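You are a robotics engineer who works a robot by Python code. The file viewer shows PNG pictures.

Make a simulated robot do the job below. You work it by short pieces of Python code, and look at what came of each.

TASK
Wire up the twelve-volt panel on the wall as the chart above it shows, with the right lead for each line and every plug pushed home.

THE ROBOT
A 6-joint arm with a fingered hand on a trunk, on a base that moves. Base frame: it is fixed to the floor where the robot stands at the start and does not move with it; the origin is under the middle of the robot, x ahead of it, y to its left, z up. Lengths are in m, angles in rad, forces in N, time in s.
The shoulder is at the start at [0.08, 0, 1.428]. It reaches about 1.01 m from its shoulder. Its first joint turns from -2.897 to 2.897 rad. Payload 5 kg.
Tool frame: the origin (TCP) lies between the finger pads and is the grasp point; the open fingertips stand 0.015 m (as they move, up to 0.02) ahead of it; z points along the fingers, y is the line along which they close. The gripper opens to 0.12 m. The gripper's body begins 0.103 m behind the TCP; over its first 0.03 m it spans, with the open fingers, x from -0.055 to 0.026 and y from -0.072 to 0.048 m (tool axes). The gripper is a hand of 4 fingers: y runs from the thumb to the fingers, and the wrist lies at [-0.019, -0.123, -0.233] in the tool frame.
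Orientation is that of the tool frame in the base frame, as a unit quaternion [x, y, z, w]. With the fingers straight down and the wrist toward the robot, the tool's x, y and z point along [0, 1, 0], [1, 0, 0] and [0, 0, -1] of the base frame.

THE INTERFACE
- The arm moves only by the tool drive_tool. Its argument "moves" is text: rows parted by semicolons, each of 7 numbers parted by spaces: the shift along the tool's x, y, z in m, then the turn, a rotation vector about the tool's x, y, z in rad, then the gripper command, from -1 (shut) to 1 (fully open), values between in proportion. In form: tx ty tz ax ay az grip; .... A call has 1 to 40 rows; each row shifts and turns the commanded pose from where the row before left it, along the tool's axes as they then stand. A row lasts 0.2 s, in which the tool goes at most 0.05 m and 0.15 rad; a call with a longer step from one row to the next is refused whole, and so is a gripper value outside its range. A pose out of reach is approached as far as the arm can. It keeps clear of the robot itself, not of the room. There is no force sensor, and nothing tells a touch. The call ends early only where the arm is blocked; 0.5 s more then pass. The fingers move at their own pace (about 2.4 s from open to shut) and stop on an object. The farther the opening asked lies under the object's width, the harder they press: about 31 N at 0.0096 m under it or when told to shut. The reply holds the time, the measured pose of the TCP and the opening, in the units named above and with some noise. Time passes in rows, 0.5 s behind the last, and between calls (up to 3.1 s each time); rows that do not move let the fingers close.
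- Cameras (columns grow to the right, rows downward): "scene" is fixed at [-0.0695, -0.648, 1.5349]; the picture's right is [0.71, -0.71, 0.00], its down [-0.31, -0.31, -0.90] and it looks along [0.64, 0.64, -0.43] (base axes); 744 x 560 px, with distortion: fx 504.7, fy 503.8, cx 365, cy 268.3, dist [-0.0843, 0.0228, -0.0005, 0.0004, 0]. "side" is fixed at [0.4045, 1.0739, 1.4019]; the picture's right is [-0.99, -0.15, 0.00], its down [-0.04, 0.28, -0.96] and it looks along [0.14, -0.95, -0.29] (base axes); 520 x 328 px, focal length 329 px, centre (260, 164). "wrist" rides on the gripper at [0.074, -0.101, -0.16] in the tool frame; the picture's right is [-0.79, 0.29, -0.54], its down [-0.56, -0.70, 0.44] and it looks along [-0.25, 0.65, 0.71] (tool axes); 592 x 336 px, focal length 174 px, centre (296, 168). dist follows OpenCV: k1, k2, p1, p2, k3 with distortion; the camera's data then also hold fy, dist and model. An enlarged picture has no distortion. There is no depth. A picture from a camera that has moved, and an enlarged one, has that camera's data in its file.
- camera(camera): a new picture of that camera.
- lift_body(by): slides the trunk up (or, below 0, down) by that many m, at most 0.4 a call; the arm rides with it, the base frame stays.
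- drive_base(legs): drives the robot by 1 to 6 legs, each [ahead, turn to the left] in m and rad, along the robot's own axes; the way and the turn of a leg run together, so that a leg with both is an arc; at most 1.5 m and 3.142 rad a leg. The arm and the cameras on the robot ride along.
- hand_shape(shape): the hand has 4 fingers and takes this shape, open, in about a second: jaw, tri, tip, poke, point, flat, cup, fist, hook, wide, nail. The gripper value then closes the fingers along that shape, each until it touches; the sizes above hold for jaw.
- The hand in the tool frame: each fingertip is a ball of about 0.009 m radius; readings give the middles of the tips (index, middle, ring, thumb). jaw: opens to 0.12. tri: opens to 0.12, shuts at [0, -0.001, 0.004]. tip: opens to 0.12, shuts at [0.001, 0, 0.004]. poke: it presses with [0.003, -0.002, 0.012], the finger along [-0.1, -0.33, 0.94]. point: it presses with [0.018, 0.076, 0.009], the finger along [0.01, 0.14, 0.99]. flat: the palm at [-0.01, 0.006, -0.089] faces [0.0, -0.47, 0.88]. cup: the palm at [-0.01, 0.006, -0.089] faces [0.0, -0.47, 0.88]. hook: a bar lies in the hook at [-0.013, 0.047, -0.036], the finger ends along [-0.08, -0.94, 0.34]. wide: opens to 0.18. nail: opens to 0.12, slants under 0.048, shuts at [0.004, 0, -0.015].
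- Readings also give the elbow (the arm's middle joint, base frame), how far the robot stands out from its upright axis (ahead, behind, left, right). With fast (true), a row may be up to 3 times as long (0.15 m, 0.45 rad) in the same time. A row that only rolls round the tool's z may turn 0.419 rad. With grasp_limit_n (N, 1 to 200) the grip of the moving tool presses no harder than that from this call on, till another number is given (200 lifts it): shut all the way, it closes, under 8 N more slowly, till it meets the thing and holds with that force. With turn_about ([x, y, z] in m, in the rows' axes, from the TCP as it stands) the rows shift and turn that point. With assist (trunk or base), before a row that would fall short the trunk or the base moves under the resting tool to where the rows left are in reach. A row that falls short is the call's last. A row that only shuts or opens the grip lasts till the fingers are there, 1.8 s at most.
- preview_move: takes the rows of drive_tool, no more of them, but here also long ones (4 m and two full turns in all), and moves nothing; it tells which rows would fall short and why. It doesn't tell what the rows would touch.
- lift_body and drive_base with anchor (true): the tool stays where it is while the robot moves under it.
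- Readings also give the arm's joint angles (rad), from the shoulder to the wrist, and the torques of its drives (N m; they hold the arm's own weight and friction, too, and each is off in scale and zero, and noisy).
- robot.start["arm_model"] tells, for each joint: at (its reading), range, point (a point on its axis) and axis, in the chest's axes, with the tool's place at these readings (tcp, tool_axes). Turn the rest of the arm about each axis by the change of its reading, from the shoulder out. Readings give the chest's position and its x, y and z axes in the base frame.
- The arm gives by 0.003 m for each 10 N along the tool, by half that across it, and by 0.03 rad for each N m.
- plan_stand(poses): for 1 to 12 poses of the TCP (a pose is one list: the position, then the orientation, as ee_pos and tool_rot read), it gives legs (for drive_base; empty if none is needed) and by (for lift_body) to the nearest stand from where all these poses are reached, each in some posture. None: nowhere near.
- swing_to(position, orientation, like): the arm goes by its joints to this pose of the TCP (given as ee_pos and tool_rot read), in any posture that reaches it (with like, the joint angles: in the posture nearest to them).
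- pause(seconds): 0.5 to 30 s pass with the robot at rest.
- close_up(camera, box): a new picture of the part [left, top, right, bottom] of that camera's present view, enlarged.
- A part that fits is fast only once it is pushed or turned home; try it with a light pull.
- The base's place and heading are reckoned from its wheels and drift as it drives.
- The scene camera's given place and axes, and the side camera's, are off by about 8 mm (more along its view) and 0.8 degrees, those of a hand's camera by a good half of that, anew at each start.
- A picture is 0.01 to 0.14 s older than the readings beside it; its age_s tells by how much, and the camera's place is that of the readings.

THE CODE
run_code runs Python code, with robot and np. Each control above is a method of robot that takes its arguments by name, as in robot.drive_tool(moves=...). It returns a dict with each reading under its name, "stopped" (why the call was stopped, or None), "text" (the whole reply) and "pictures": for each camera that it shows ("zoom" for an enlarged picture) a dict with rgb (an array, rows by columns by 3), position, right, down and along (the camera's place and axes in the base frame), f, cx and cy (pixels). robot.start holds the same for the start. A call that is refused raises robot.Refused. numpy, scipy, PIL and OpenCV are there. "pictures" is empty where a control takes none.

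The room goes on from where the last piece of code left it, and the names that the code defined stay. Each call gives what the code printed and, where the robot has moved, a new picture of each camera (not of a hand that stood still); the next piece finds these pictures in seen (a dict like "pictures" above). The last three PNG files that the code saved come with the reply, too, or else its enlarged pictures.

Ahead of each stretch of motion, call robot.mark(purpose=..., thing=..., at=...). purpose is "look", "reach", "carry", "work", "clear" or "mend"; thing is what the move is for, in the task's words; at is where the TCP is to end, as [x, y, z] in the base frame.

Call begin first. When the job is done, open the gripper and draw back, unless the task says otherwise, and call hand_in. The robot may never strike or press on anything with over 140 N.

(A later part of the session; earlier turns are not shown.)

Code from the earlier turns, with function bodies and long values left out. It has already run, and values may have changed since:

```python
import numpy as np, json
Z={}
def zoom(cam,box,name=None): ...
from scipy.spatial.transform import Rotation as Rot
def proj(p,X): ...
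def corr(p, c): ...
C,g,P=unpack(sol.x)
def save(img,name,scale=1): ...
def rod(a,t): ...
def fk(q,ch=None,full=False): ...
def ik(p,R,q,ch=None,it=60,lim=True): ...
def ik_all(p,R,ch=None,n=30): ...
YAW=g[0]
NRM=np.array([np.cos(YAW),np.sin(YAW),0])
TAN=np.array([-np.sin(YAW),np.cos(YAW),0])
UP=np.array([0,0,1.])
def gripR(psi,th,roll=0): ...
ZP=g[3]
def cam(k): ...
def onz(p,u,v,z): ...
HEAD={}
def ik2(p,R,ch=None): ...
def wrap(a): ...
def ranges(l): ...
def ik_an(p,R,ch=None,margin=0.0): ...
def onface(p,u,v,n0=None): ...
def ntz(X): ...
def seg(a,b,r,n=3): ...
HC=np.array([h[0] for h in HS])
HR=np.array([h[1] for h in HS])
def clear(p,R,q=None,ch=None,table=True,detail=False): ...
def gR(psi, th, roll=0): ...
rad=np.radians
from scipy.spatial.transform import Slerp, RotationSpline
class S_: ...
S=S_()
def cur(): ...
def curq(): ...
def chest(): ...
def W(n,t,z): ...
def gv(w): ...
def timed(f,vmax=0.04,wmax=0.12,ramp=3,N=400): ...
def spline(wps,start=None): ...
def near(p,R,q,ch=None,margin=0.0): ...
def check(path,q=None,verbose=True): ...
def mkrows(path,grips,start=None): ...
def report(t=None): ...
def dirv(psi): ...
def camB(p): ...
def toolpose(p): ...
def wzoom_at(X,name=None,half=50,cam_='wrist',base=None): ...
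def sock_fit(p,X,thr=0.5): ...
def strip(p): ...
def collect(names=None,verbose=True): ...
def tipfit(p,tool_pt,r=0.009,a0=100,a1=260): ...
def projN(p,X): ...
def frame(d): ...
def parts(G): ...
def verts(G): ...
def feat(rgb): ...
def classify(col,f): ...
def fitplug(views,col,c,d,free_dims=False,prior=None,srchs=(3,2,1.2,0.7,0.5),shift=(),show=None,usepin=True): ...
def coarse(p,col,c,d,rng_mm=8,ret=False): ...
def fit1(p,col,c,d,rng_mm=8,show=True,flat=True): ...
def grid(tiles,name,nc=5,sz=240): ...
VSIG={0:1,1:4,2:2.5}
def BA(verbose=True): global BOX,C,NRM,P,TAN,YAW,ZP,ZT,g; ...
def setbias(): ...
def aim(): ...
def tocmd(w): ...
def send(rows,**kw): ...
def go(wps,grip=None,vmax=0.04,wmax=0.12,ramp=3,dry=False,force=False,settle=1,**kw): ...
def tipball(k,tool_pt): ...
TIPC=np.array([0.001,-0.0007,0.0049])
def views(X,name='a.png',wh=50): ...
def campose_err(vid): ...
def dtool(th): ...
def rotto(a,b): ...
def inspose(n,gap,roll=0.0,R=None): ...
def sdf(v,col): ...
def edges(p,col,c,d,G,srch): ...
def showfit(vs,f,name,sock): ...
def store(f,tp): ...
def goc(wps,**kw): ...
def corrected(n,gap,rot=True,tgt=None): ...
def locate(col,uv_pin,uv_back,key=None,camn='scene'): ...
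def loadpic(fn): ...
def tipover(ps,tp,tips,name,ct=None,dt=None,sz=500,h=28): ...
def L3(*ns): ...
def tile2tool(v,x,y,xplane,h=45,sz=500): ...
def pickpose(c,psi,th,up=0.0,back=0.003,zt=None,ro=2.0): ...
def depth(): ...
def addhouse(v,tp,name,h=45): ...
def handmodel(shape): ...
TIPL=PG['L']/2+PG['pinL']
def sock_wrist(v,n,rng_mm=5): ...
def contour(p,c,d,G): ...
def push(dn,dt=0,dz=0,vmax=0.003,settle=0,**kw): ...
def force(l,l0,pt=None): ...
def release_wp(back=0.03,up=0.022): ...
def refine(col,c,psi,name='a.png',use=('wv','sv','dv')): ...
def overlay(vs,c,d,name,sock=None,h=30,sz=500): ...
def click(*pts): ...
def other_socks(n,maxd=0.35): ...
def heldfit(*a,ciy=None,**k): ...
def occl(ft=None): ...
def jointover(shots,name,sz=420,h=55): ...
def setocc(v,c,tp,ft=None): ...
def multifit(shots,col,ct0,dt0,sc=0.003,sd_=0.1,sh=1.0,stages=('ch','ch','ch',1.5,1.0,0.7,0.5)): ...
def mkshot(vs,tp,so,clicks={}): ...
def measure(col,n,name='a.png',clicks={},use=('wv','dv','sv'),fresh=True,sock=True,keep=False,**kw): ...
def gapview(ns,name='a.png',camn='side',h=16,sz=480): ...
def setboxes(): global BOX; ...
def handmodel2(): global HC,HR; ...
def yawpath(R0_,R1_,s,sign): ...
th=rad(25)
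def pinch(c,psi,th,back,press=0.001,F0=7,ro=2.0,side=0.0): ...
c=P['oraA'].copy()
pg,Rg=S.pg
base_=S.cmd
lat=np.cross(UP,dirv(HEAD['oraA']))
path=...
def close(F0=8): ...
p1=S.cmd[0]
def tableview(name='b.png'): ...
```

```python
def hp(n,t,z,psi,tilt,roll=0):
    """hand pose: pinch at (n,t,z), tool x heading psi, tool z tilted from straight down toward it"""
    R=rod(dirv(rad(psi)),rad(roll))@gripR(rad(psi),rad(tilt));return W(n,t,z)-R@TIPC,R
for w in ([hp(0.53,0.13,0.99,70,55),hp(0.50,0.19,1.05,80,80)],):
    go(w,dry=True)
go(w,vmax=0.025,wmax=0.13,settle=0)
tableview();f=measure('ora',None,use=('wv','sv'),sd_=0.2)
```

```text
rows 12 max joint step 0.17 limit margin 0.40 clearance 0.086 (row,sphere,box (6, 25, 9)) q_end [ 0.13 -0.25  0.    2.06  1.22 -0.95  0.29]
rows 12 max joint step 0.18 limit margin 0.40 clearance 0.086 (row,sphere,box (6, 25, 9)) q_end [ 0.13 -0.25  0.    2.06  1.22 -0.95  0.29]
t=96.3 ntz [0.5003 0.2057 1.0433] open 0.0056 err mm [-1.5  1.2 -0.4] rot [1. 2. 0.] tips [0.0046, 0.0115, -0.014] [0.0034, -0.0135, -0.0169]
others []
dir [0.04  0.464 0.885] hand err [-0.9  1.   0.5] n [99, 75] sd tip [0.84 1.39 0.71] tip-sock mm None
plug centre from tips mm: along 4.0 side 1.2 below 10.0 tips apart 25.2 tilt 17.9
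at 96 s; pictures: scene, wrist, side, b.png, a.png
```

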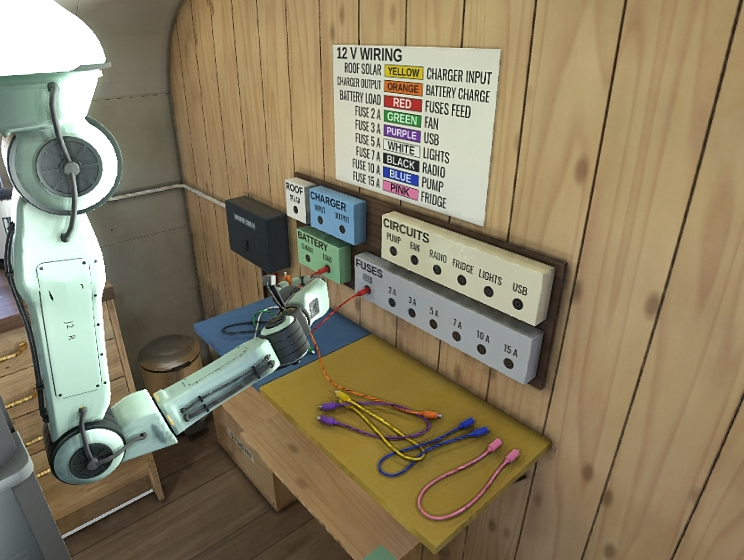

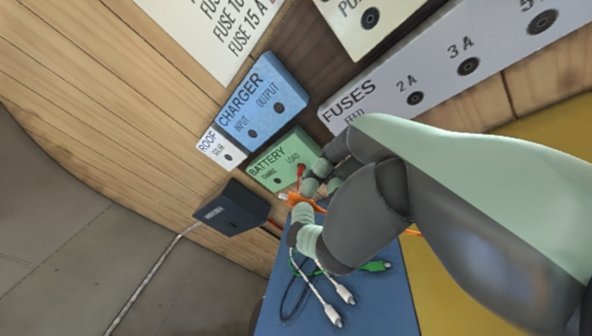

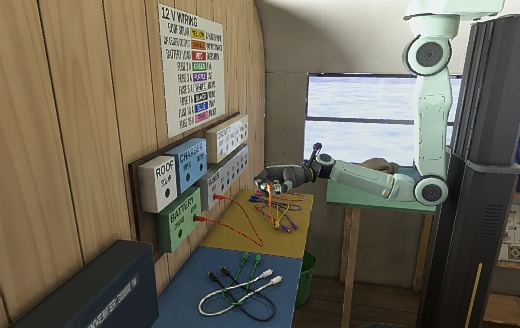

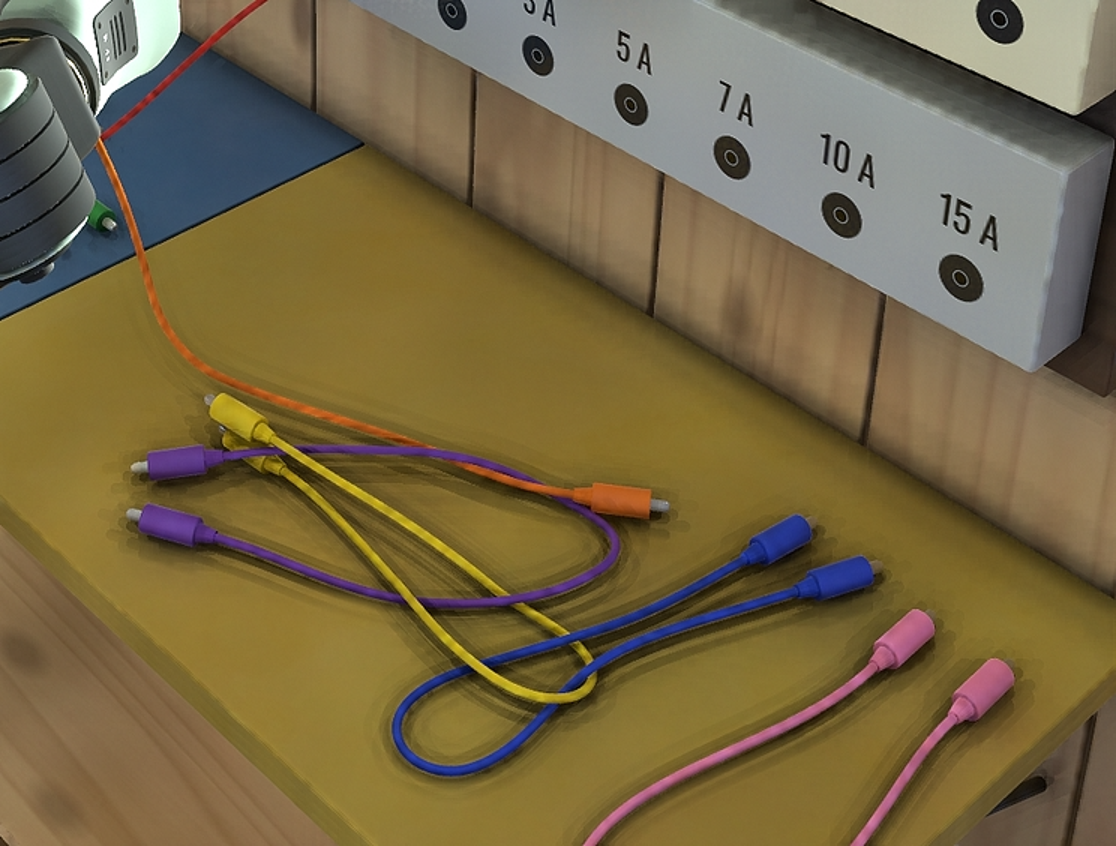

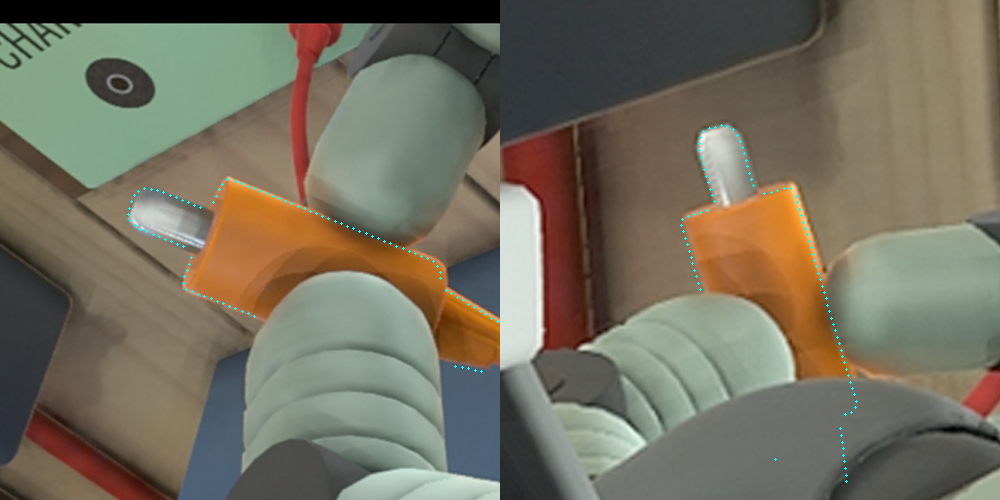

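```python
f=measure('ora',None,fresh=False,sd_=0.2)
print(S.ct,S.dt)
for n in ('charge','cout'):
  for ro in (-20,-10,0,15,30,60):
    pp,RR=inspose(n,-0.010,rad(ro));print(n,ro,near(pp,RR,curq()),clear(pp,RR,detail=True))
```

```text
others []
dir [-0.05   0.361  0.931] hand err [-0.5 -0.   1.2] n [75, 62, 57] sd tip [0.11 0.2  0.1 ] tip-sock mm None
plug centre from tips mm: along 2.8 side 0.3 below 8.6 tips apart 25.2 tilt 10.9
[ 0.0052 -0.0007 -0.0064] [ 0.978  -0.0905  0.1881]
charge -20 None (np.float64(-0.02284648859507614), (np.int64(0), np.int64(7)))
charge -10 None (np.float64(-0.0019296750993041817), (np.int64(3), np.int64(5)))
charge 0 None (np.float64(-0.013929675099304303), (np.int64(3), np.int64(4)))
charge 15 [-0.6381  1.0565  0.      0.5266 -0.3826 -1.769   2.402 ] (np.float64(-0.015), (np.int64(3), np.int64(3)))
charge 30 [-0.5643  0.8619  0.      0.9521 -0.184  -1.8212  2.3368] (np.float64(-0.014579626606788229), (np.int64(3), np.int64(3)))
charge 60 [-0.3948  0.6419  0.      1.2785  0.287  -1.6564  2.3005] (np.float64(-0.015), (np.int64(3), np.int64(3)))
cout -20 None (np.float64(-0.00190067535042647), (np.int64(3), np.int64(5)))
cout -10 None (np.float64(-0.00190067535042647), (np.int64(3), np.int64(5)))
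cout 0 None (np.float64(-0.00190067535042647), (np.int64(3), np.int64(5)))
cout 15 None (np.float64(-0.001900675350426581), (np.int64(3), np.int64(5)))
cout 30 None (np.float64(-0.00190067535042647), (np.int64(3), np.int64(5)))
cout 60 None (np.float64(-0.00190067535042647), (np.int64(3), np.int64(5)))
at 96 s; pictures: a.png
```

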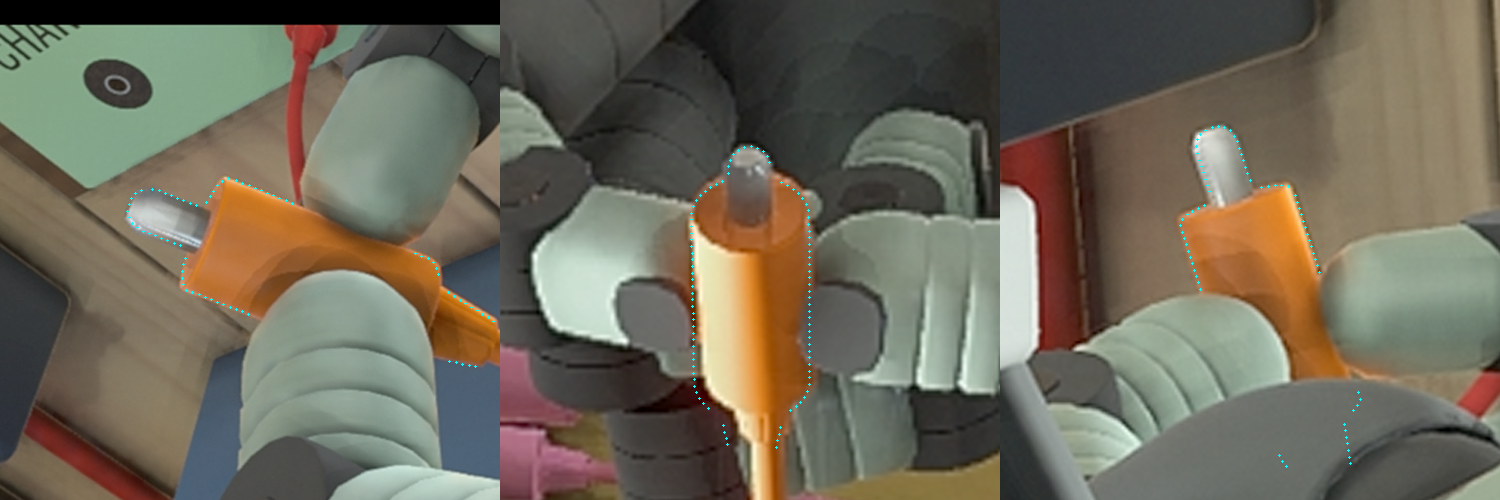

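```python
def inspose(n,gap,roll=0.0,R=None,lean=0.0):
    R=gR(YAW,S.th,roll) if R is None else R
    u=rod(NRM,roll)@(UP*0.83+TAN*0.55*np.sign(S.th))
    d=NRM+np.tan(lean)*u;d/=np.linalg.norm(d)
    R=rotto(R@S.dt,d)@R
    return P[n]-gap*NRM-TIPL*d-R@S.ct,R
S.th=rad(11)
for n in ('cout','solar','cin','pump','fridge','usb'):
  print(n,[(dz,ranges([ro for ro in range(-60,100,5) if all(ik_an(*inspose(n,gp,rad(ro),lean=rad(3)),chest()+[0,0,dz],0.04) for gp in (-0.017,0.02))])) for dz in (0,0.04,0.07,0.1,0.13)])
print(clear(*inspose('cout',-0.01,rad(0),lean=rad(3)),detail=True))
```

```text
cout [(0, [[75, 95]]), (0.04, [[70, 95]]), (0.07, [[60, 95]]), (0.1, [[55, 95]]), (0.13, [[40, 95]])]
solar [(0, [[55, 95]]), (0.04, [[40, 95]]), (0.07, [[20, 95]]), (0.1, [[20, 95]]), (0.13, [[20, 95]])]
cin [(0, [[70, 95]]), (0.04, [[60, 95]]), (0.07, [[50, 95]]), (0.1, [[40, 95]]), (0.13, [[25, 95]])]
pump [(0, [[-60, -50], [95, 95]]), (0.04, [[-60, -50], [90, 95]]), (0.07, [[80, 95]]), (0.1, [[-50, -35], [70, 95]]), (0.13, [[-50, -20], [55, 95]])]
fridge [(0, [[-60, -15]]), (0.04, [[-60, -5]]), (0.07, [[-60, 0]]), (0.1, [[-60, 10]]), (0.13, [[-60, 25], [85, 95]])]
usb [(0, [[-60, 0]]), (0.04, [[-60, 10]]), (0.07, [[-60, 20]]), (0.1, [[-60, 35], [80, 80]]), (0.13, [[-60, 75]])]
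(np.float64(0.007231855031126066), (np.int64(22), np.int64(3)))
at 96 s; pictures: none, as the robot has not moved
```

```python
sv_=(S.th,S.dt,S.ct)
for thd in (25,18,-52):
    S.th=rad(thd);S.dt=dtool(S.th);S.ct=TIPC+0.004*S.dt+gR(0,S.th).T@np.array([0,0,-0.006]);print('theta',thd)
    for n in ('solar','cin','cout','pump','fan','fridge','usb','charge','f2','f7','f15'):
        print('  ',n,[(dz,ranges([ro for ro in range(-90,100,5) if all(ik_an(*inspose(n,gp,rad(ro),lean=rad(2)),chest()+[0,0,dz],0.04) for gp in (-0.017,0.02))])) for dz in (0,0.05,0.09)])
S.th,S.dt,S.ct=sv_
for ro in (70,80,90): print(ro,clear(*inspose('cout',-0.01,rad(ro),lean=rad(3)),detail=True))
```

```text
theta 25
   solar [(0, [[30, 95]]), (0.05, [[5, 95]]), (0.09, [[10, 95]])]
   cin [(0, [[55, 95]]), (0.05, [[35, 95]]), (0.09, [[-20, 95]])]
   cout [(0, [[60, 95]]), (0.05, [[45, 95]]), (0.09, [[-40, 95]])]
   pump [(0, [[-90, -10], [75, 95]]), (0.05, [[-90, 5], [55, 95]]), (0.09, [[-85, 95]])]
   fan [(0, [[-90, -5], [80, 95]]), (0.05, [[-90, 15], [60, 95]]), (0.09, [[-90, 95]])]
   fridge [(0, [[-90, 10]]), (0.05, [[-90, 30], [75, 95]]), (0.09, [[-90, 95]])]
   usb [(0, [[-90, 20]]), (0.05, [[-90, 55], [80, 95]]), (0.09, [[-90, 95]])]
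   charge [(0, [[0, 95]]), (0.05, [[10, 95]]), (0.09, [[15, 95]])]
   f2 [(0, [[-70, 95]]), (0.05, [[-55, 95]]), (0.09, [[-45, 95]])]
   f7 [(0, [[-90, 95]]), (0.05, [[-75, 95]]), (0.09, [[-65, 95]])]
   f15 [(0, [[-90, 95]]), (0.05, [[-75, 85]]), (0.09, [[-65, 80]])]
theta 18
   solar [(0, [[45, 95]]), (0.05, [[10, 95]]), (0.09, [[10, 95]])]
   cin [(0, [[60, 95]]), (0.05, [[45, 95]]), (0.09, [[30, 95]])]
   cout [(0, [[65, 95]]), (0.05, [[55, 95]]), (0.09, [[40, 95]])]
   pump [(0, [[-90, -25], [85, 95]]), (0.05, [[-90, -15], [70, 95]]), (0.09, [[-75, 0], [50, 95]])]
   fan [(0, [[-90, -15], [90, 95]]), (0.05, [[-90, -5], [80, 95]]), (0.09, [[-85, 15], [60, 95]])]
   fridge [(0, [[-90, 0]]), (0.05, [[-90, 10]]), (0.09, [[-90, 30], [75, 95]])]
   usb [(0, [[-90, 10]]), (0.05, [[-90, 30]]), (0.09, [[-90, 90]])]
   charge [(0, [[5, 95]]), (0.05, [[10, 95]]), (0.09, [[15, 95]])]
   f2 [(0, [[-65, 95]]), (0.05, [[-50, 95]]), (0.09, [[-45, 95]])]
   f7 [(0, [[-85, 95]]), (0.05, [[-70, 95]]), (0.09, [[-60, 95]])]
   f15 [(0, [[-85, 85]]), (0.05, [[-70, 75]]), (0.09, [[-60, 70]])]
theta -52
   solar [(0, [[-85, 95]]), (0.05, [[-75, 95]]), (0.09, [[-70, 90]])]
   cin [(0, [[-90, 95]]), (0.05, [[-90, 95]]), (0.09, [[-90, 95]])]
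   cout [(0, [[-90, 95]]), (0.05, [[-90, 95]]), (0.09, [[-90, 95]])]
   pump [(0, [[-90, 95]]), (0.05, [[-90, 95]]), (0.09, [[-90, 95]])]
   fan [(0, [[-90, 95]]), (0.05, [[-90, 95]]), (0.09, [[-90, 95]])]
   fridge [(0, [[-90, 95]]), (0.05, [[-90, 95]]), (0.09, [[-90, 95]])]
   usb [(0, [[-90, 95]]), (0.05, [[-90, 65]]), (0.09, [[-90, 50]])]
   charge [(0, [[-80, 85]]), (0.05, [[-70, 75]]), (0.09, [[-65, 60]])]
   f2 [(0, [[-90, 95]]), (0.05, [[-90, 85]]), (0.09, [[-90, 70]])]
   f7 [(0, [[-90, 75]]), (0.05, [[-90, 55]]), (0.09, [[-90, 45]])]
   f15 [(0, [[-90, 40]]), (0.05, [[-90, 25]]), (0.09, [[-90, 20]])]
70 (np.float64(0.007231855031125955), (np.int64(22), np.int64(3)))
80 (np.float64(0.007231855031125955), (np.int64(22), np.int64(3)))
90 (np.float64(0.0022131972092243393), (np.int64(3), np.int64(4)))
at 96 s; pictures: none, as the robot has not moved
```

```python
robot.mark(purpose='carry',thing='orange lead, first plug, to CHARGER OUTPUT',at=(P['cout']-0.016*NRM).round(3).tolist())
t1=inspose('cout',0.008,rad(80),lean=rad(3))
R1=S.cmd[1];sl=Slerp([0,1],Rot.from_matrix([R1,t1[1]]))
w=[(W(0.55,0.32,1.07),sl(0.35).as_matrix()),(W(0.585,0.42,1.09),sl(0.6).as_matrix())]
go(w,vmax=0.025,settle=0)
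tableview();f=measure('ora',None,sd_=0.15)
```

```text
rows 12 max joint step 0.24 limit margin 0.44 clearance 0.076 (row,sphere,box (11, 25, 2)) q_end [-0.45  0.26  0.    1.95  0.33 -1.34  2.  ]
t=99.0 ntz [0.5842 0.4213 1.089 ] open 0.0059 err mm [-0.8  1.3 -1. ] rot [-2.  1.  1.] tips [0.0046, 0.0115, -0.014] [0.0034, -0.0135, -0.0169]
others []
dir [0.805 0.19  0.562] hand err [-0.6 -0.6  0.3] n [89, 111] sd tip [0.35 0.86 0.39] tip-sock mm None
plug centre from tips mm: along 3.5 side -0.4 below 8.5 tips apart 25.2 tilt 14.3
at 100 s; pictures: scene, wrist, side, b.png, a.png
```

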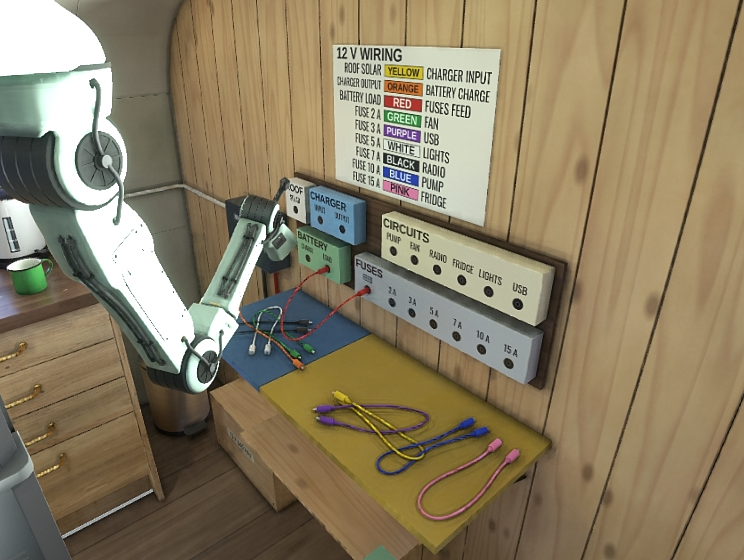

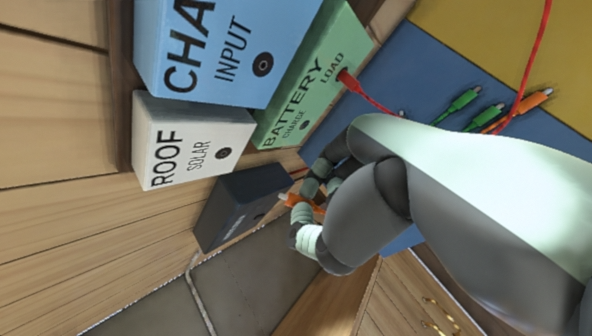

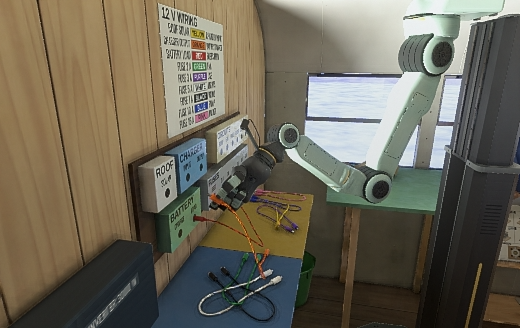

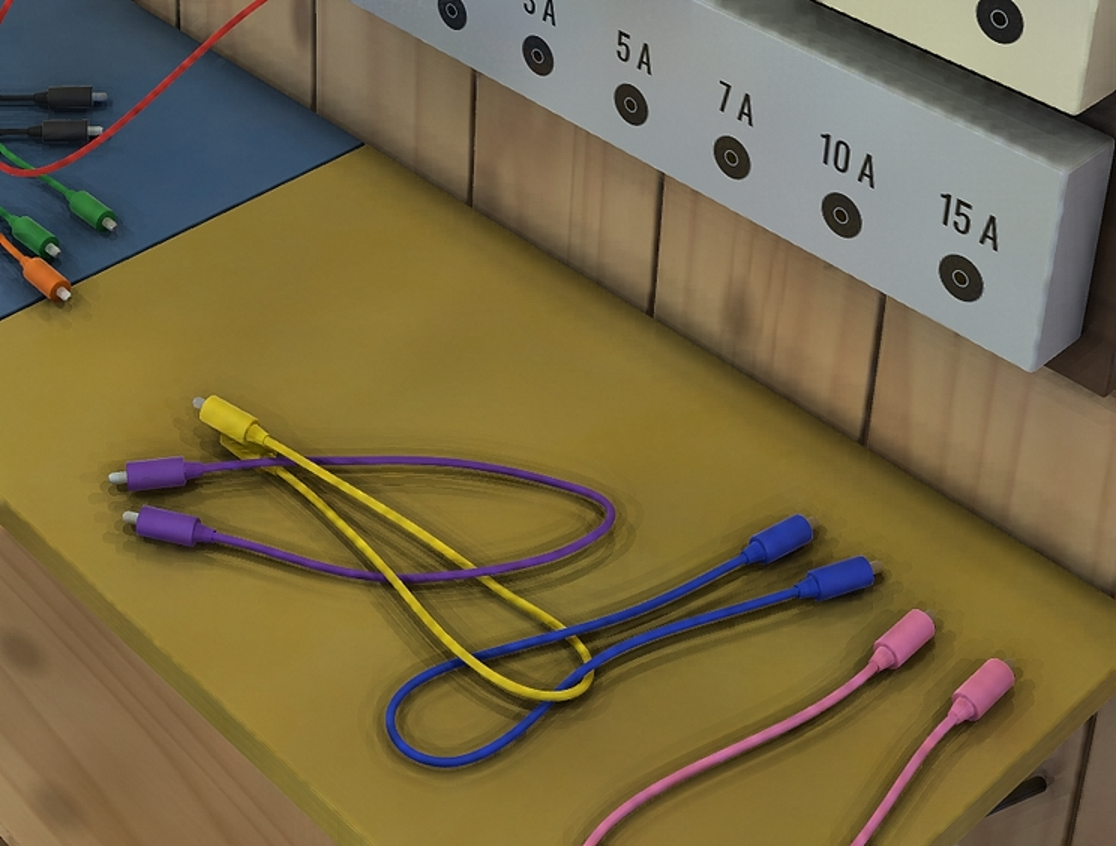

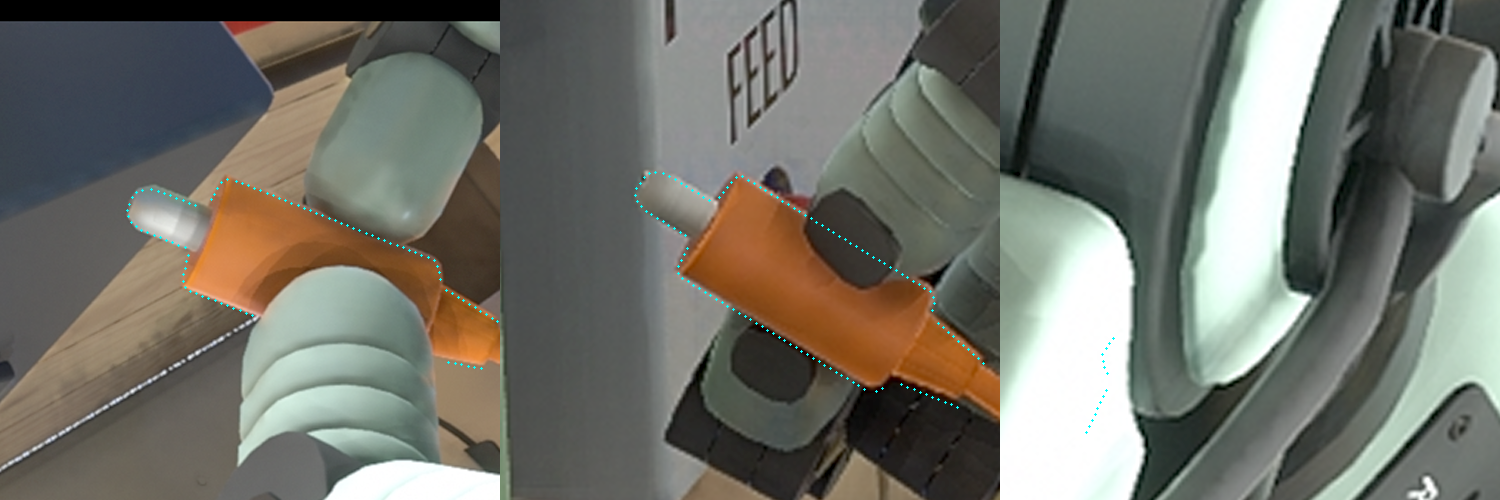

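```python
S.th=rad(13)
t1=inspose('cout',0.008,rad(80),lean=rad(2))
S.bias=(W(-0.0007,0.0005,-0.0007),np.eye(3))
go([(t1[0]+W(-0.03,0.04,0.0),Slerp([0,1],Rot.from_matrix([S.cmd[1],t1[1]]))(0.85).as_matrix()),t1],vmax=0.03,settle=1)
L0=S.log[-1];f=measure('ora','cout')
zoom('scene',[215,270,365,385],'s_t2');save(Z['s_t2']['rgb'],'b.png',1.3)
```

```text
rows 9 max joint step 0.10 limit margin 0.16 clearance 0.026 (row,sphere,box (8, 22, 3)) q_end [-0.03  0.47  0.    1.8   0.71 -1.85  2.3 ]
t=102.0 ntz [0.6593 0.2494 1.1115] open 0.0054 err mm [ 1.3 -1.1  0.1] rot [ 1. -6. -2.] tips [0.0046, 0.0115, -0.014] [0.0034, -0.0135, -0.0169]
socket in wrist view (array([-17.2,  17.6]), 0.36) others []
dir [ 0.998 -0.026  0.064] hand err [-1.5 -2.8 -2.6] n [49, 112, 8] sd tip [0.12 0.2  0.1 ] tip-sock mm [-4.2 -8.5 -0.4]
plug centre from tips mm: along 5.6 side -2.5 below 5.8 tips apart 25.2 tilt 13.7
at 102 s; pictures: scene, wrist, side, a.png, b.png
```

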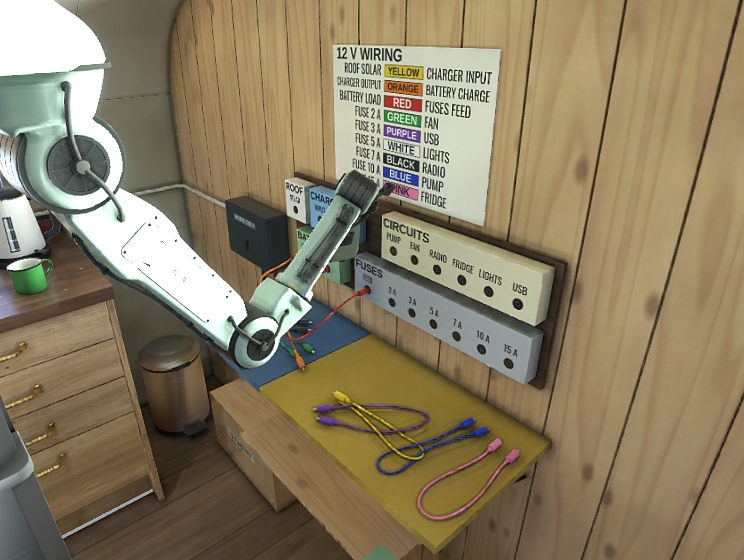

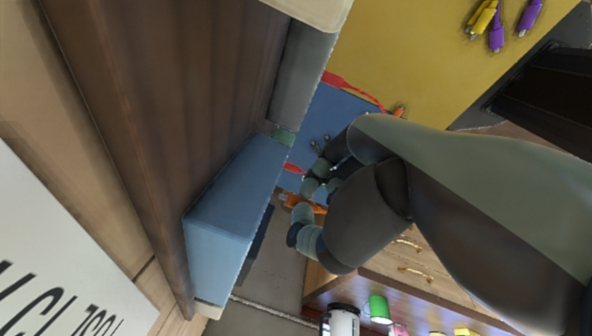

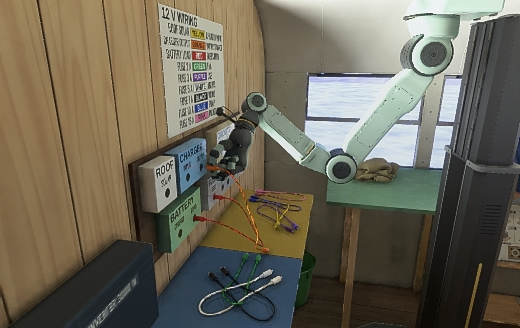

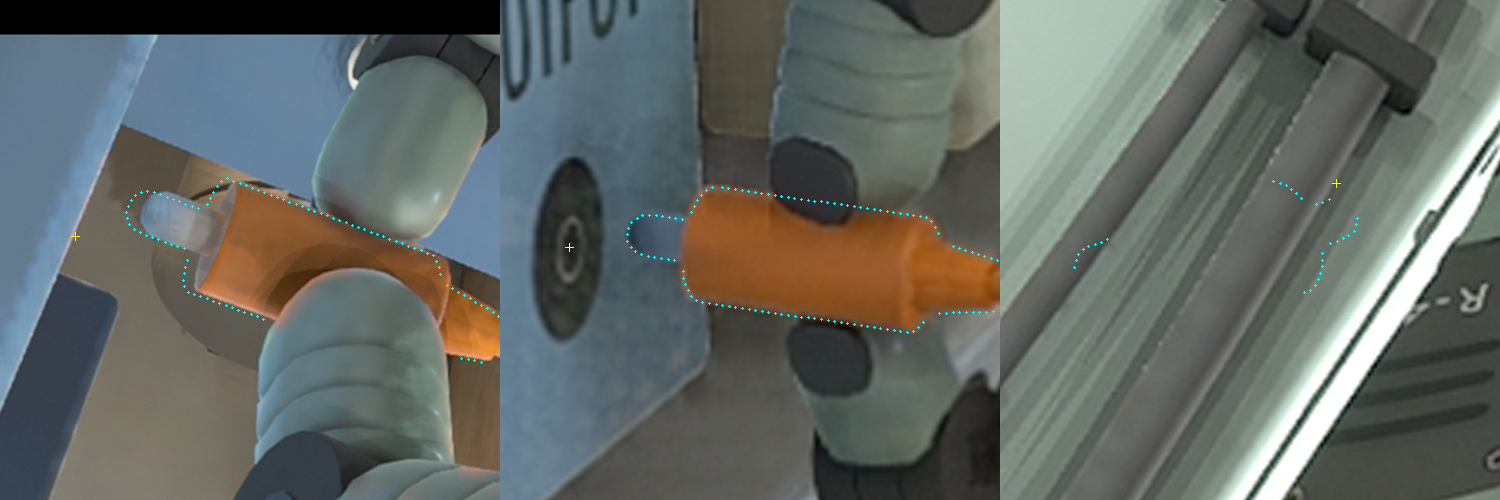

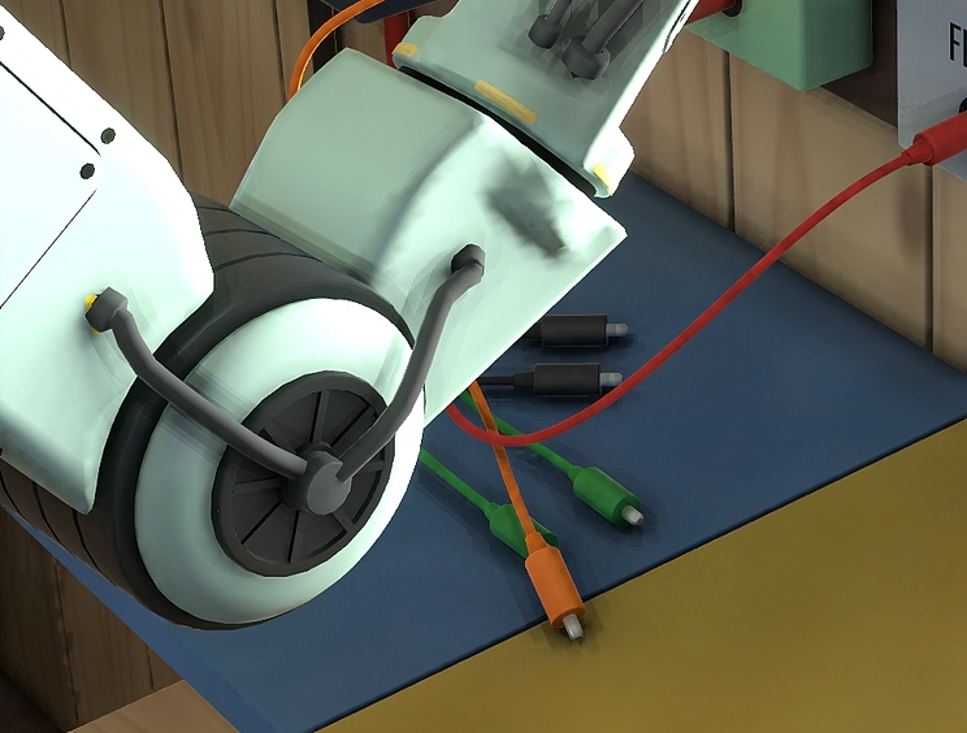

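```python
COL={'load':'red','feed':'red'};LD={}
def seat(n,show=None,use=('d','s')):
    c0=P[n]-0.0143*NRM-0.0005*UP;d0=NRM+0.035*UP;d0/=np.linalg.norm(d0);vs=[]
    if 'd' in use: wzoom_at(c0,'dl',half=43,cam_='side');vs.append(cam('dl'))
    if 's' in use: wzoom_at(c0,'sl',half=62,cam_='scene');vs.append(cam('sl'))
    pr=lambda c,d:[*((ntz(c+0.014*d-P[n])[1:])/0.00025),(c-c0)@NRM/0.003,*((d-d0)/0.06)]
    f=fitplug(vs,COL[n],c0,d0,prior=pr,srchs=(1.5,1,0.6,0.5),show=show,usepin=False)
    P[n+'_p']=f['c'];LD[n]=f['d'];gap=-(f['c']+0.014*f['d']-P[n])@NRM
    return round(gap*1000,2),ntz(f['d']).round(3),f['n']
def landmarks(n,maxd=0.3):
    base=robot.camera(camera='wrist')['pictures']['wrist'];bc=corr(base,C['w']);so=[]
    for m in LD:
        X=P[m+'_p'];d=X-bc['position']
        if m==n or np.linalg.norm(X-P[n])>maxd or d@bc['along']<0.06: continue
        u,v=proj(bc,X)
        if not(15<u<577 and 15<v<321) or (u>290 and v>125 and v<280+(u-410)*0.7*(u>410)) : continue
        wzoom_at(X,'wo',base=base);vv=cam('wo')
        try: f=fitplug([vv],COL[m],X,LD[m],prior=lambda c,d:[*((c-X)/1e-5),*((d-LD[m])/0.01)],srchs=(2.5,1.5,1,0.6,0.5),shift=(0,),usepin=False,show=True)
        except Exception as e: continue
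        pm=vv['f']/(d@bc['along'])/1000
        if f['n'][0]>45: so.append((strip(vv),m+'_p',projN(vv,X)[0]+f['offs'][0]*pm,0.35+1.2*np.linalg.norm(X-P[n])));print('landmark',m,f['offs'][0].round(1),f['n'])
    return so
_os=other_socks
def other_socks(n): return _os(n)+landmarks(n)
_sw=sock_wrist
def sock_wrist(v,n,**k):
    d=P[n]-v['position']
    return _sw(v,n,**k) if d@NRM/np.linalg.norm(d)>0.075 else None
print(seat('feed'),seat('load',use=('d',)))
S.ct=np.array([0.0056,-0.0007,-0.0064]);S.dt=np.array([0.972,-0.09,0.215]);S.dt/=np.linalg.norm(S.dt)
f=measure('ora','cout',use=('wv','dv'),sc=0.001,sd_=0.04)
print('reading',ntz(cur()[0]-S.cmd[0])*1000,'picture',ntz(toolpose(Z['wv'])[0]-S.cmd[0])*1000)
```

```text
(np.float64(0.06), array([0.999, 0.029, 0.034]), [98, 89]) (np.float64(0.2), array([ 0.999, -0.027,  0.034]), [98])
landmark feed [-0.9 -1.4] [86]
socket in wrist view None others ['feed_p']
dir [ 0.997 -0.034  0.066] hand err [-1.6  0.2  0.9] n [71, 110] sd tip [0.22 0.53 0.2 ] tip-sock mm [-6.1 -3.6  1.4]
plug centre from tips mm: along 3.5 side -1.0 below 8.1 tips apart 25.2 tilt 13.2
reading [ 0.6137 -0.6227 -0.5559] picture [ 2.7316 -2.7791 -1.9653]
at 102 s; pictures: a.png
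```

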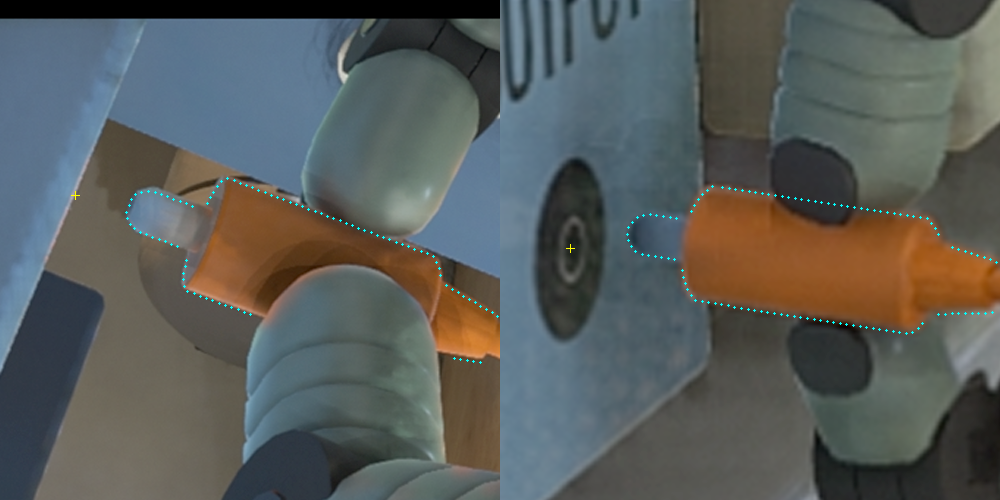

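```python
def rel(p,R): return (ntz(p-S.cmd[0])*1000).round(1),(ntz(Rot.from_matrix(R@S.cmd[1].T).as_rotvec())*1000).round(1)
print('read',rel(*cur()),'pic',rel(*toolpose(Z['wv'])),'fk',rel(*fk(curq(),chest())))
im0=Z['wv']['rgb'].astype(float)
for i in range(2):
    S.r=robot.pause(seconds=0.5);b=robot.camera(camera='wrist')['pictures']['wrist']
    print(S.r['time'],'read',rel(*cur()),'pic',rel(*toolpose(b)),'fk',rel(*fk(curq(),chest())),b['age_s'])
f=measure('ora','cout',use=('wv','dv'),sc=0.001,sd_=0.04)
```

```text
read (array([ 0.6, -0.6, -0.6]), array([ 1.2, -5.6, -2.4])) pic (array([ 2.7, -2.8, -2. ]), array([-1. , -5.3,  3.2])) fk (array([-0.2, -0.5, -0.2]), array([ 0.3, -3.9,  1.3]))
103.0 read (array([ 0.5, -0.4, -0.7]), array([-0.3, -5.2,  0.2])) pic (array([ 2.7, -2.9, -2.1]), array([-1. , -5.2,  3.2])) fk (array([-0.1, -0.6, -0.2]), array([ 0.3, -3.9,  1.3])) 0.027
103.5 read (array([ 0.5, -0.4, -0.7]), array([-0.3, -5.2,  0.2])) pic (array([ 2.7, -2.9, -2.1]), array([-1. , -5.2,  3.2])) fk (array([-0.1, -0.7, -0.2]), array([ 0.3, -3.9,  1.3])) 0.037
landmark feed [-0.9 -1.5] [91]
socket in wrist view None others ['feed_p']
dir [ 0.998 -0.031  0.062] hand err [-1.6  0.3  0.5] n [65, 110] sd tip [0.23 0.53 0.2 ] tip-sock mm [-6.  -3.9  1.1]
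plug centre from tips mm: along 3.7 side -1.3 below 7.6 tips apart 25.2 tilt 13.5
at 104 s; pictures: scene, wrist, side, a.png
```

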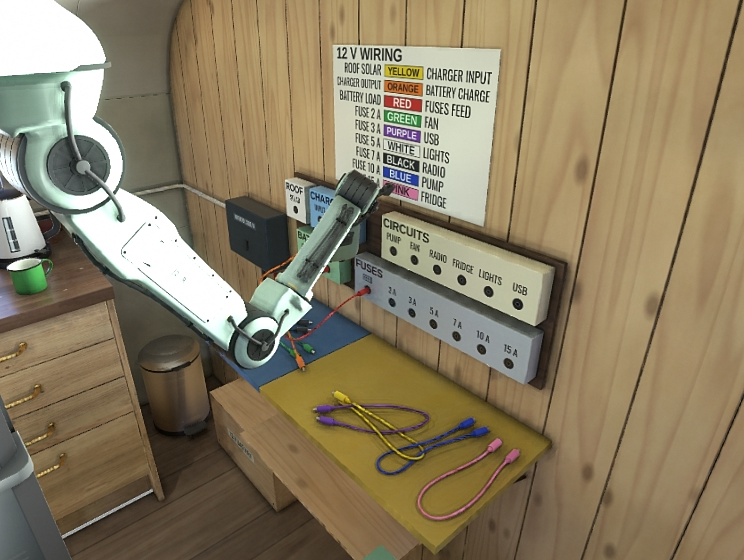

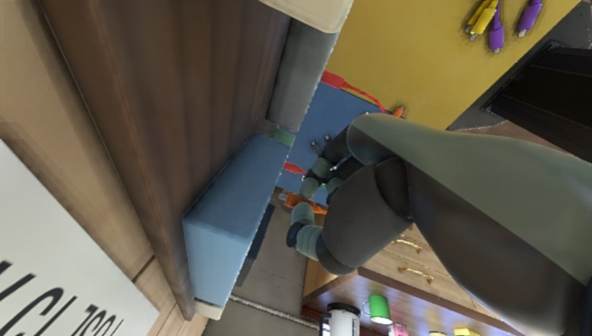

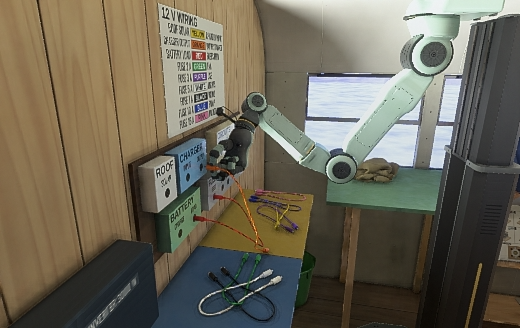

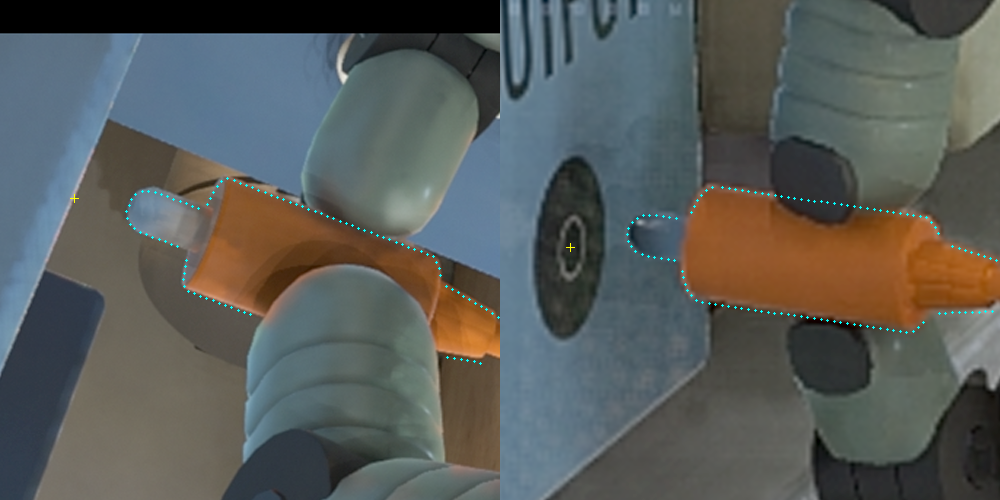

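```python
def fused(tpp=None,loaded=False):
    L=[(cur(),0.38),(fk(curq(),chest()),0.2)]
    if tpp is not None: L.append((tpp,0.22))
    if not loaded: L.append((S.cmd,0.2))
    w=np.array([l[1] for l in L]);w/=w.sum();R0_=L[0][0][1]
    p=sum(wi*l[0][0] for wi,l in zip(w,L));rv=sum(wi*Rot.from_matrix(l[0][1]@R0_.T).as_rotvec() for wi,l in zip(w,L))
    return p,Rot.from_rotvec(rv).as_matrix()@R0_
def rebase(v,a,b):
    Q=b[1]@a[1].T;v=dict(v);v['position']=b[0]+Q@(v['position']-a[0])
    for k in ('right','down','along'): v[k]=Q@v[k]
    return v
def measure(col,n,name='a.png',clicks={},use=('wv','dv','sv'),fresh=True,sock=True,keep=False,loaded=False,sh=0.8,**kw):
    if fresh:
        S.prev=(S.shots if keep else [])
        S.so=other_socks(n) if (n and sock) else []
        X=cur()[0]+cur()[1]@(S.ct+0.008*S.dt)
        wzoom_at(X,'wv');wzoom_at(X,'dv',half=43,cam_='side');wzoom_at(X,'sv',half=62,cam_='scene');S.pri=(S.ct,S.dt)
    tpp=toolpose(Z['wv']);tp=fused(tpp,loaded)
    vs=[rebase(cam(k),tpp,tp) if k=='wv' else cam(k) for k in use]
    s=mkshot(vs,tp,[(rebase(x[0],tpp,tp),)+tuple(x[1:]) for x in S.so],clicks)
    for j,v in enumerate(s['vs']):
        if j and armhides(v,tp[0]+tp[1]@S.ct): v['_occ']=(np.zeros((1,2)),np.array([1e5]))
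    if n and sock and S.th>0:
        o=sock_wrist(s['vs'][0],n,rng_mm=3.5)
        if o and o[1]>0.17: s['so']+=[(s['vs'][0],n,o[0],0.15)]
        print('socket in wrist view',None if o is None else ((o[0]-projN(s['vs'][0],P[n])[0]).round(1),round(float(o[1]),2)),end=' ')
    print('others',[x[1] for x in S.so])
    S.shots=S.prev+[s];f=multifit(S.shots,col,*S.pri,sh=sh,**kw);showfit(s['vs'],f,name,n);store(f,tp);S.vs=s['vs'];depth()
    return f
def armhides(v,X):
    pp,RR,pts,_=fk(curq(),chest(),True)
    cs=[(pts[2]+(pts[4]-pts[2])*u,0.045) for u in np.linspace(0,1,9)]+[(pp+RR@h,r_*0.9) for h,r_ in zip(HC[:17],HR[:17])]
    d=X-v['position'];L=np.linalg.norm(d);d/=L
    return any(np.linalg.norm(np.cross(c-v['position'],d))<r_-0.008 and (c-v['position'])@d<L for c,r_ in cs)
f=measure('ora','cout',use=('wv','dv'),fresh=False,sc=0.001,sd_=0.04)
```

```text
socket in wrist view None others ['feed_p']
dir [ 0.998 -0.034  0.062] hand err [ 0.1 -1.2 -0.4] n [63, 110] sd tip [0.21 0.5  0.19] tip-sock mm [-6.3 -3.3  1.3]
plug centre from tips mm: along 3.6 side -1.1 below 7.9 tips apart 25.2 tilt 13.4
at 104 s; pictures: a.png
```

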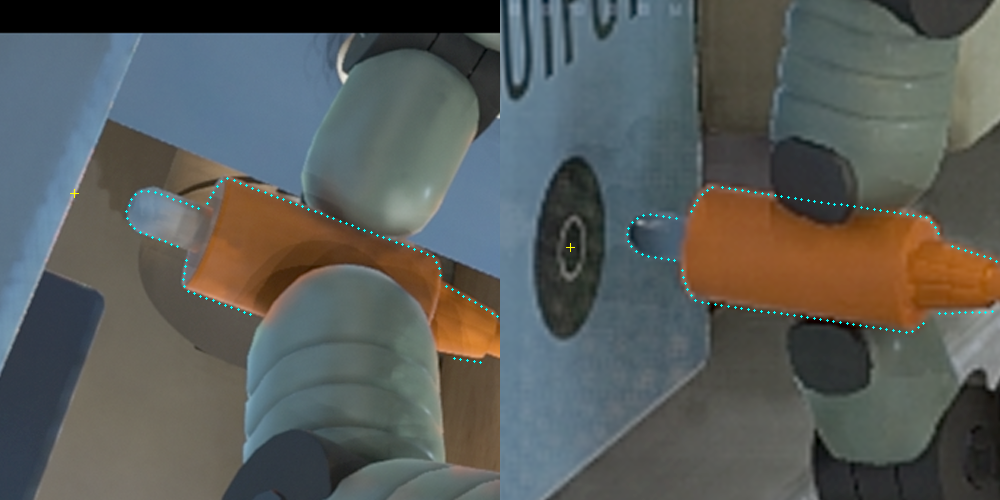

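```python
import inspect
print(S.cmd, S.grip, S.th, S.ct, S.dt, S.bias, S.used)
print(cur(), curq())
```

```text
(array([0.6738, 0.2056, 1.1121]), array([[ 0.9403, -0.049 ,  0.3367],
       [-0.3401, -0.1676,  0.9253],
       [ 0.0111, -0.9846, -0.1743]])) -1.0 0.22689280275926285 [ 0.0056 -0.0021 -0.007 ] [ 0.9689 -0.0889  0.2307] (array([-0.0007,  0.0005, -0.0007]), array([[1., 0., 0.],
       [0., 1., 0.],
       [0., 0., 1.]])) {'load', 'feed'}
(array([0.6743, 0.2051, 1.1114]), array([[ 0.9403, -0.0439,  0.3374],
       [-0.3399, -0.1683,  0.9253],
       [ 0.0162, -0.9848, -0.1732]])) [-0.033  0.469  0.     1.805  0.714 -1.847  2.299]
at 104 s; pictures: none, as the robot has not moved
```

```python
tg=corrected('cout',0.0015,tgt=W(1,-0.03,0.045))
print(ntz(tg[0]-S.cmd[0])*1000, Rot.from_matrix(tg[1]@S.cmd[1].T).as_rotvec())
print(clear(*tg,detail=True))
tg2=(tg[0]+0.0115*NRM,tg[1]);print(clear(*tg2,detail=True))
goc([tg],dry=True)
```

```text
[ 4.6894  3.2433 -0.8511] [0.0015 0.017  0.0038]
(np.float64(0.020932263799417105), (np.int64(22), np.int64(3)))
(np.float64(0.00943226379941715), (np.int64(22), np.int64(3)))
rows 1 max joint step 0.03 limit margin 0.16 clearance 0.021 (row,sphere,box (0, 22, 3)) q_end [-0.04  0.49  0.    1.77  0.72 -1.85  2.31]
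at 104 s; pictures: none, as the robot has not moved
```

```python
tg=corrected('cout',0.0015,tgt=W(1,-0.03,0.045));tg=(tg[0]-0.0003*TAN,tg[1])
robot.mark(purpose='work',thing='orange lead, first plug into the controller out socket',at=[float(x) for x in tg[0]+0.012*NRM])
goc([tg],vmax=0.004,ramp=1)
f=measure('ora','cout',use=('wv','dv'))
```

```text
rows 2 max joint step 0.02 limit margin 0.16 clearance 0.021 (row,sphere,box (1, 22, 3)) q_end [-0.04  0.49  0.    1.77  0.72 -1.85  2.31]
t=104.4 ntz [0.663  0.2526 1.11  ] open 0.0054 err mm [-0.3 -0.3 -1.2] rot [ 0. -2. -2.] tips [0.0046, 0.0115, -0.014] [0.0034, -0.0135, -0.0169]
landmark feed [ 0.4 -1.2] [80]
socket in wrist view None others ['feed_p']
dir [ 0.998 -0.034  0.046] hand err [ 0.5 -0.9  0.1] n [70, 110] sd tip [0.23 0.54 0.2 ] tip-sock mm [-2.3  1.3 -0.6]
plug centre from tips mm: along 3.1 side -0.3 below 9.1 tips apart 25.2 tilt 13.3
at 104 s; pictures: scene, wrist, side, a.png
```

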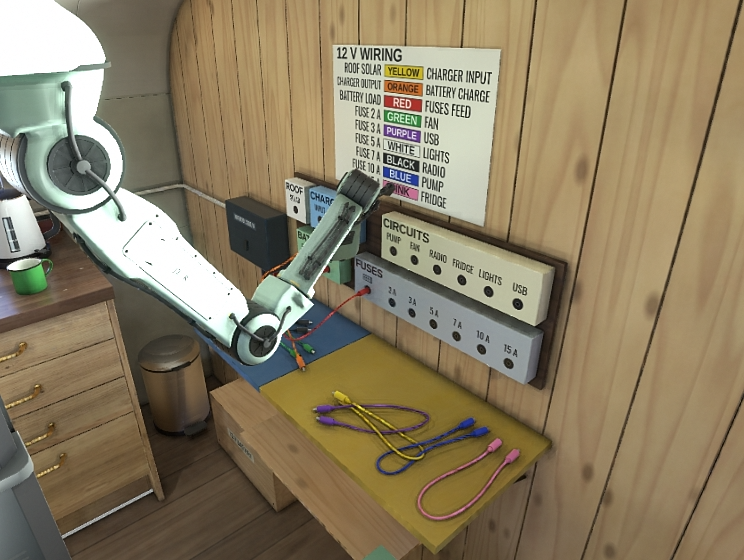

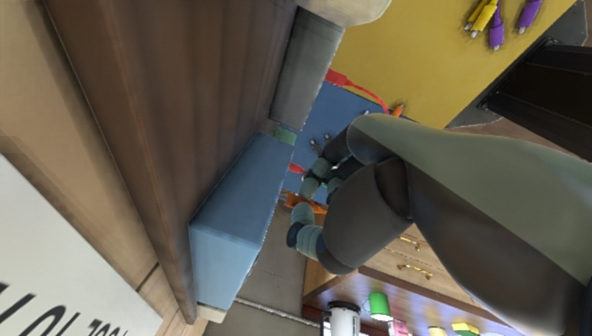

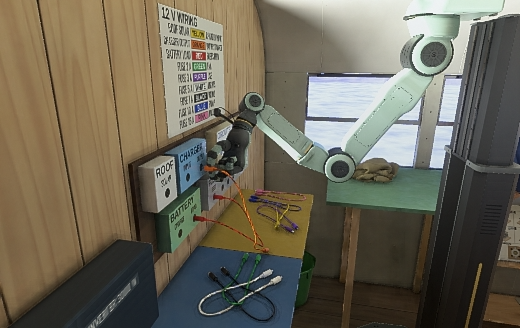

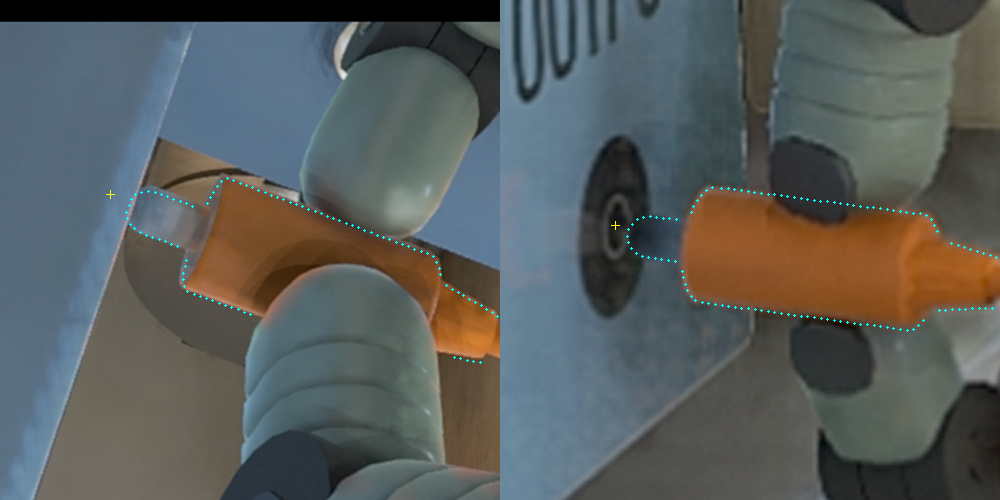

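```python
S.L0=S.log[-1]
p,R=S.cmd
goc([(p+W(0.0008,-0.0009,0.0005),R),(p+W(0.0065,-0.0009,0.0005),R)],vmax=0.0025,ramp=1,settle=0,force=True,grasp_limit_n=18)
print(force(S.log[-1],S.L0))
f=measure('ora','cout',use=('wv','dv'),loaded=True,sock=False)
```

```text
rows 3 max joint step 0.01 limit margin 0.16 clearance 0.014 (row,sphere,box (2, 22, 3)) q_end [-0.03  0.5   0.    1.75  0.72 -1.85  2.3 ]
t=105.5 ntz [0.6678 0.2516 1.1115] open 0.005 err mm [-2.  -0.4 -0.2] rot [ 0. -2. -2.] tips [0.0046, 0.0115, -0.014] [0.0034, -0.014, -0.0172]
(array([ 3.5,  0.8, -1.5]), array([-0.36, -0.01,  0.37, -0.03, -0.02,  0.04]))
others []
dir [1.    0.008 0.028] hand err [1.3 0.2 0.5] n [62, 100] sd tip [0.34 0.79 0.29] tip-sock mm [2.1 2.1 0.7]
plug centre from tips mm: along 2.5 side -0.5 below 8.9 tips apart 25.7 tilt 15.9
at 106 s; pictures: scene, wrist, side, a.png
```

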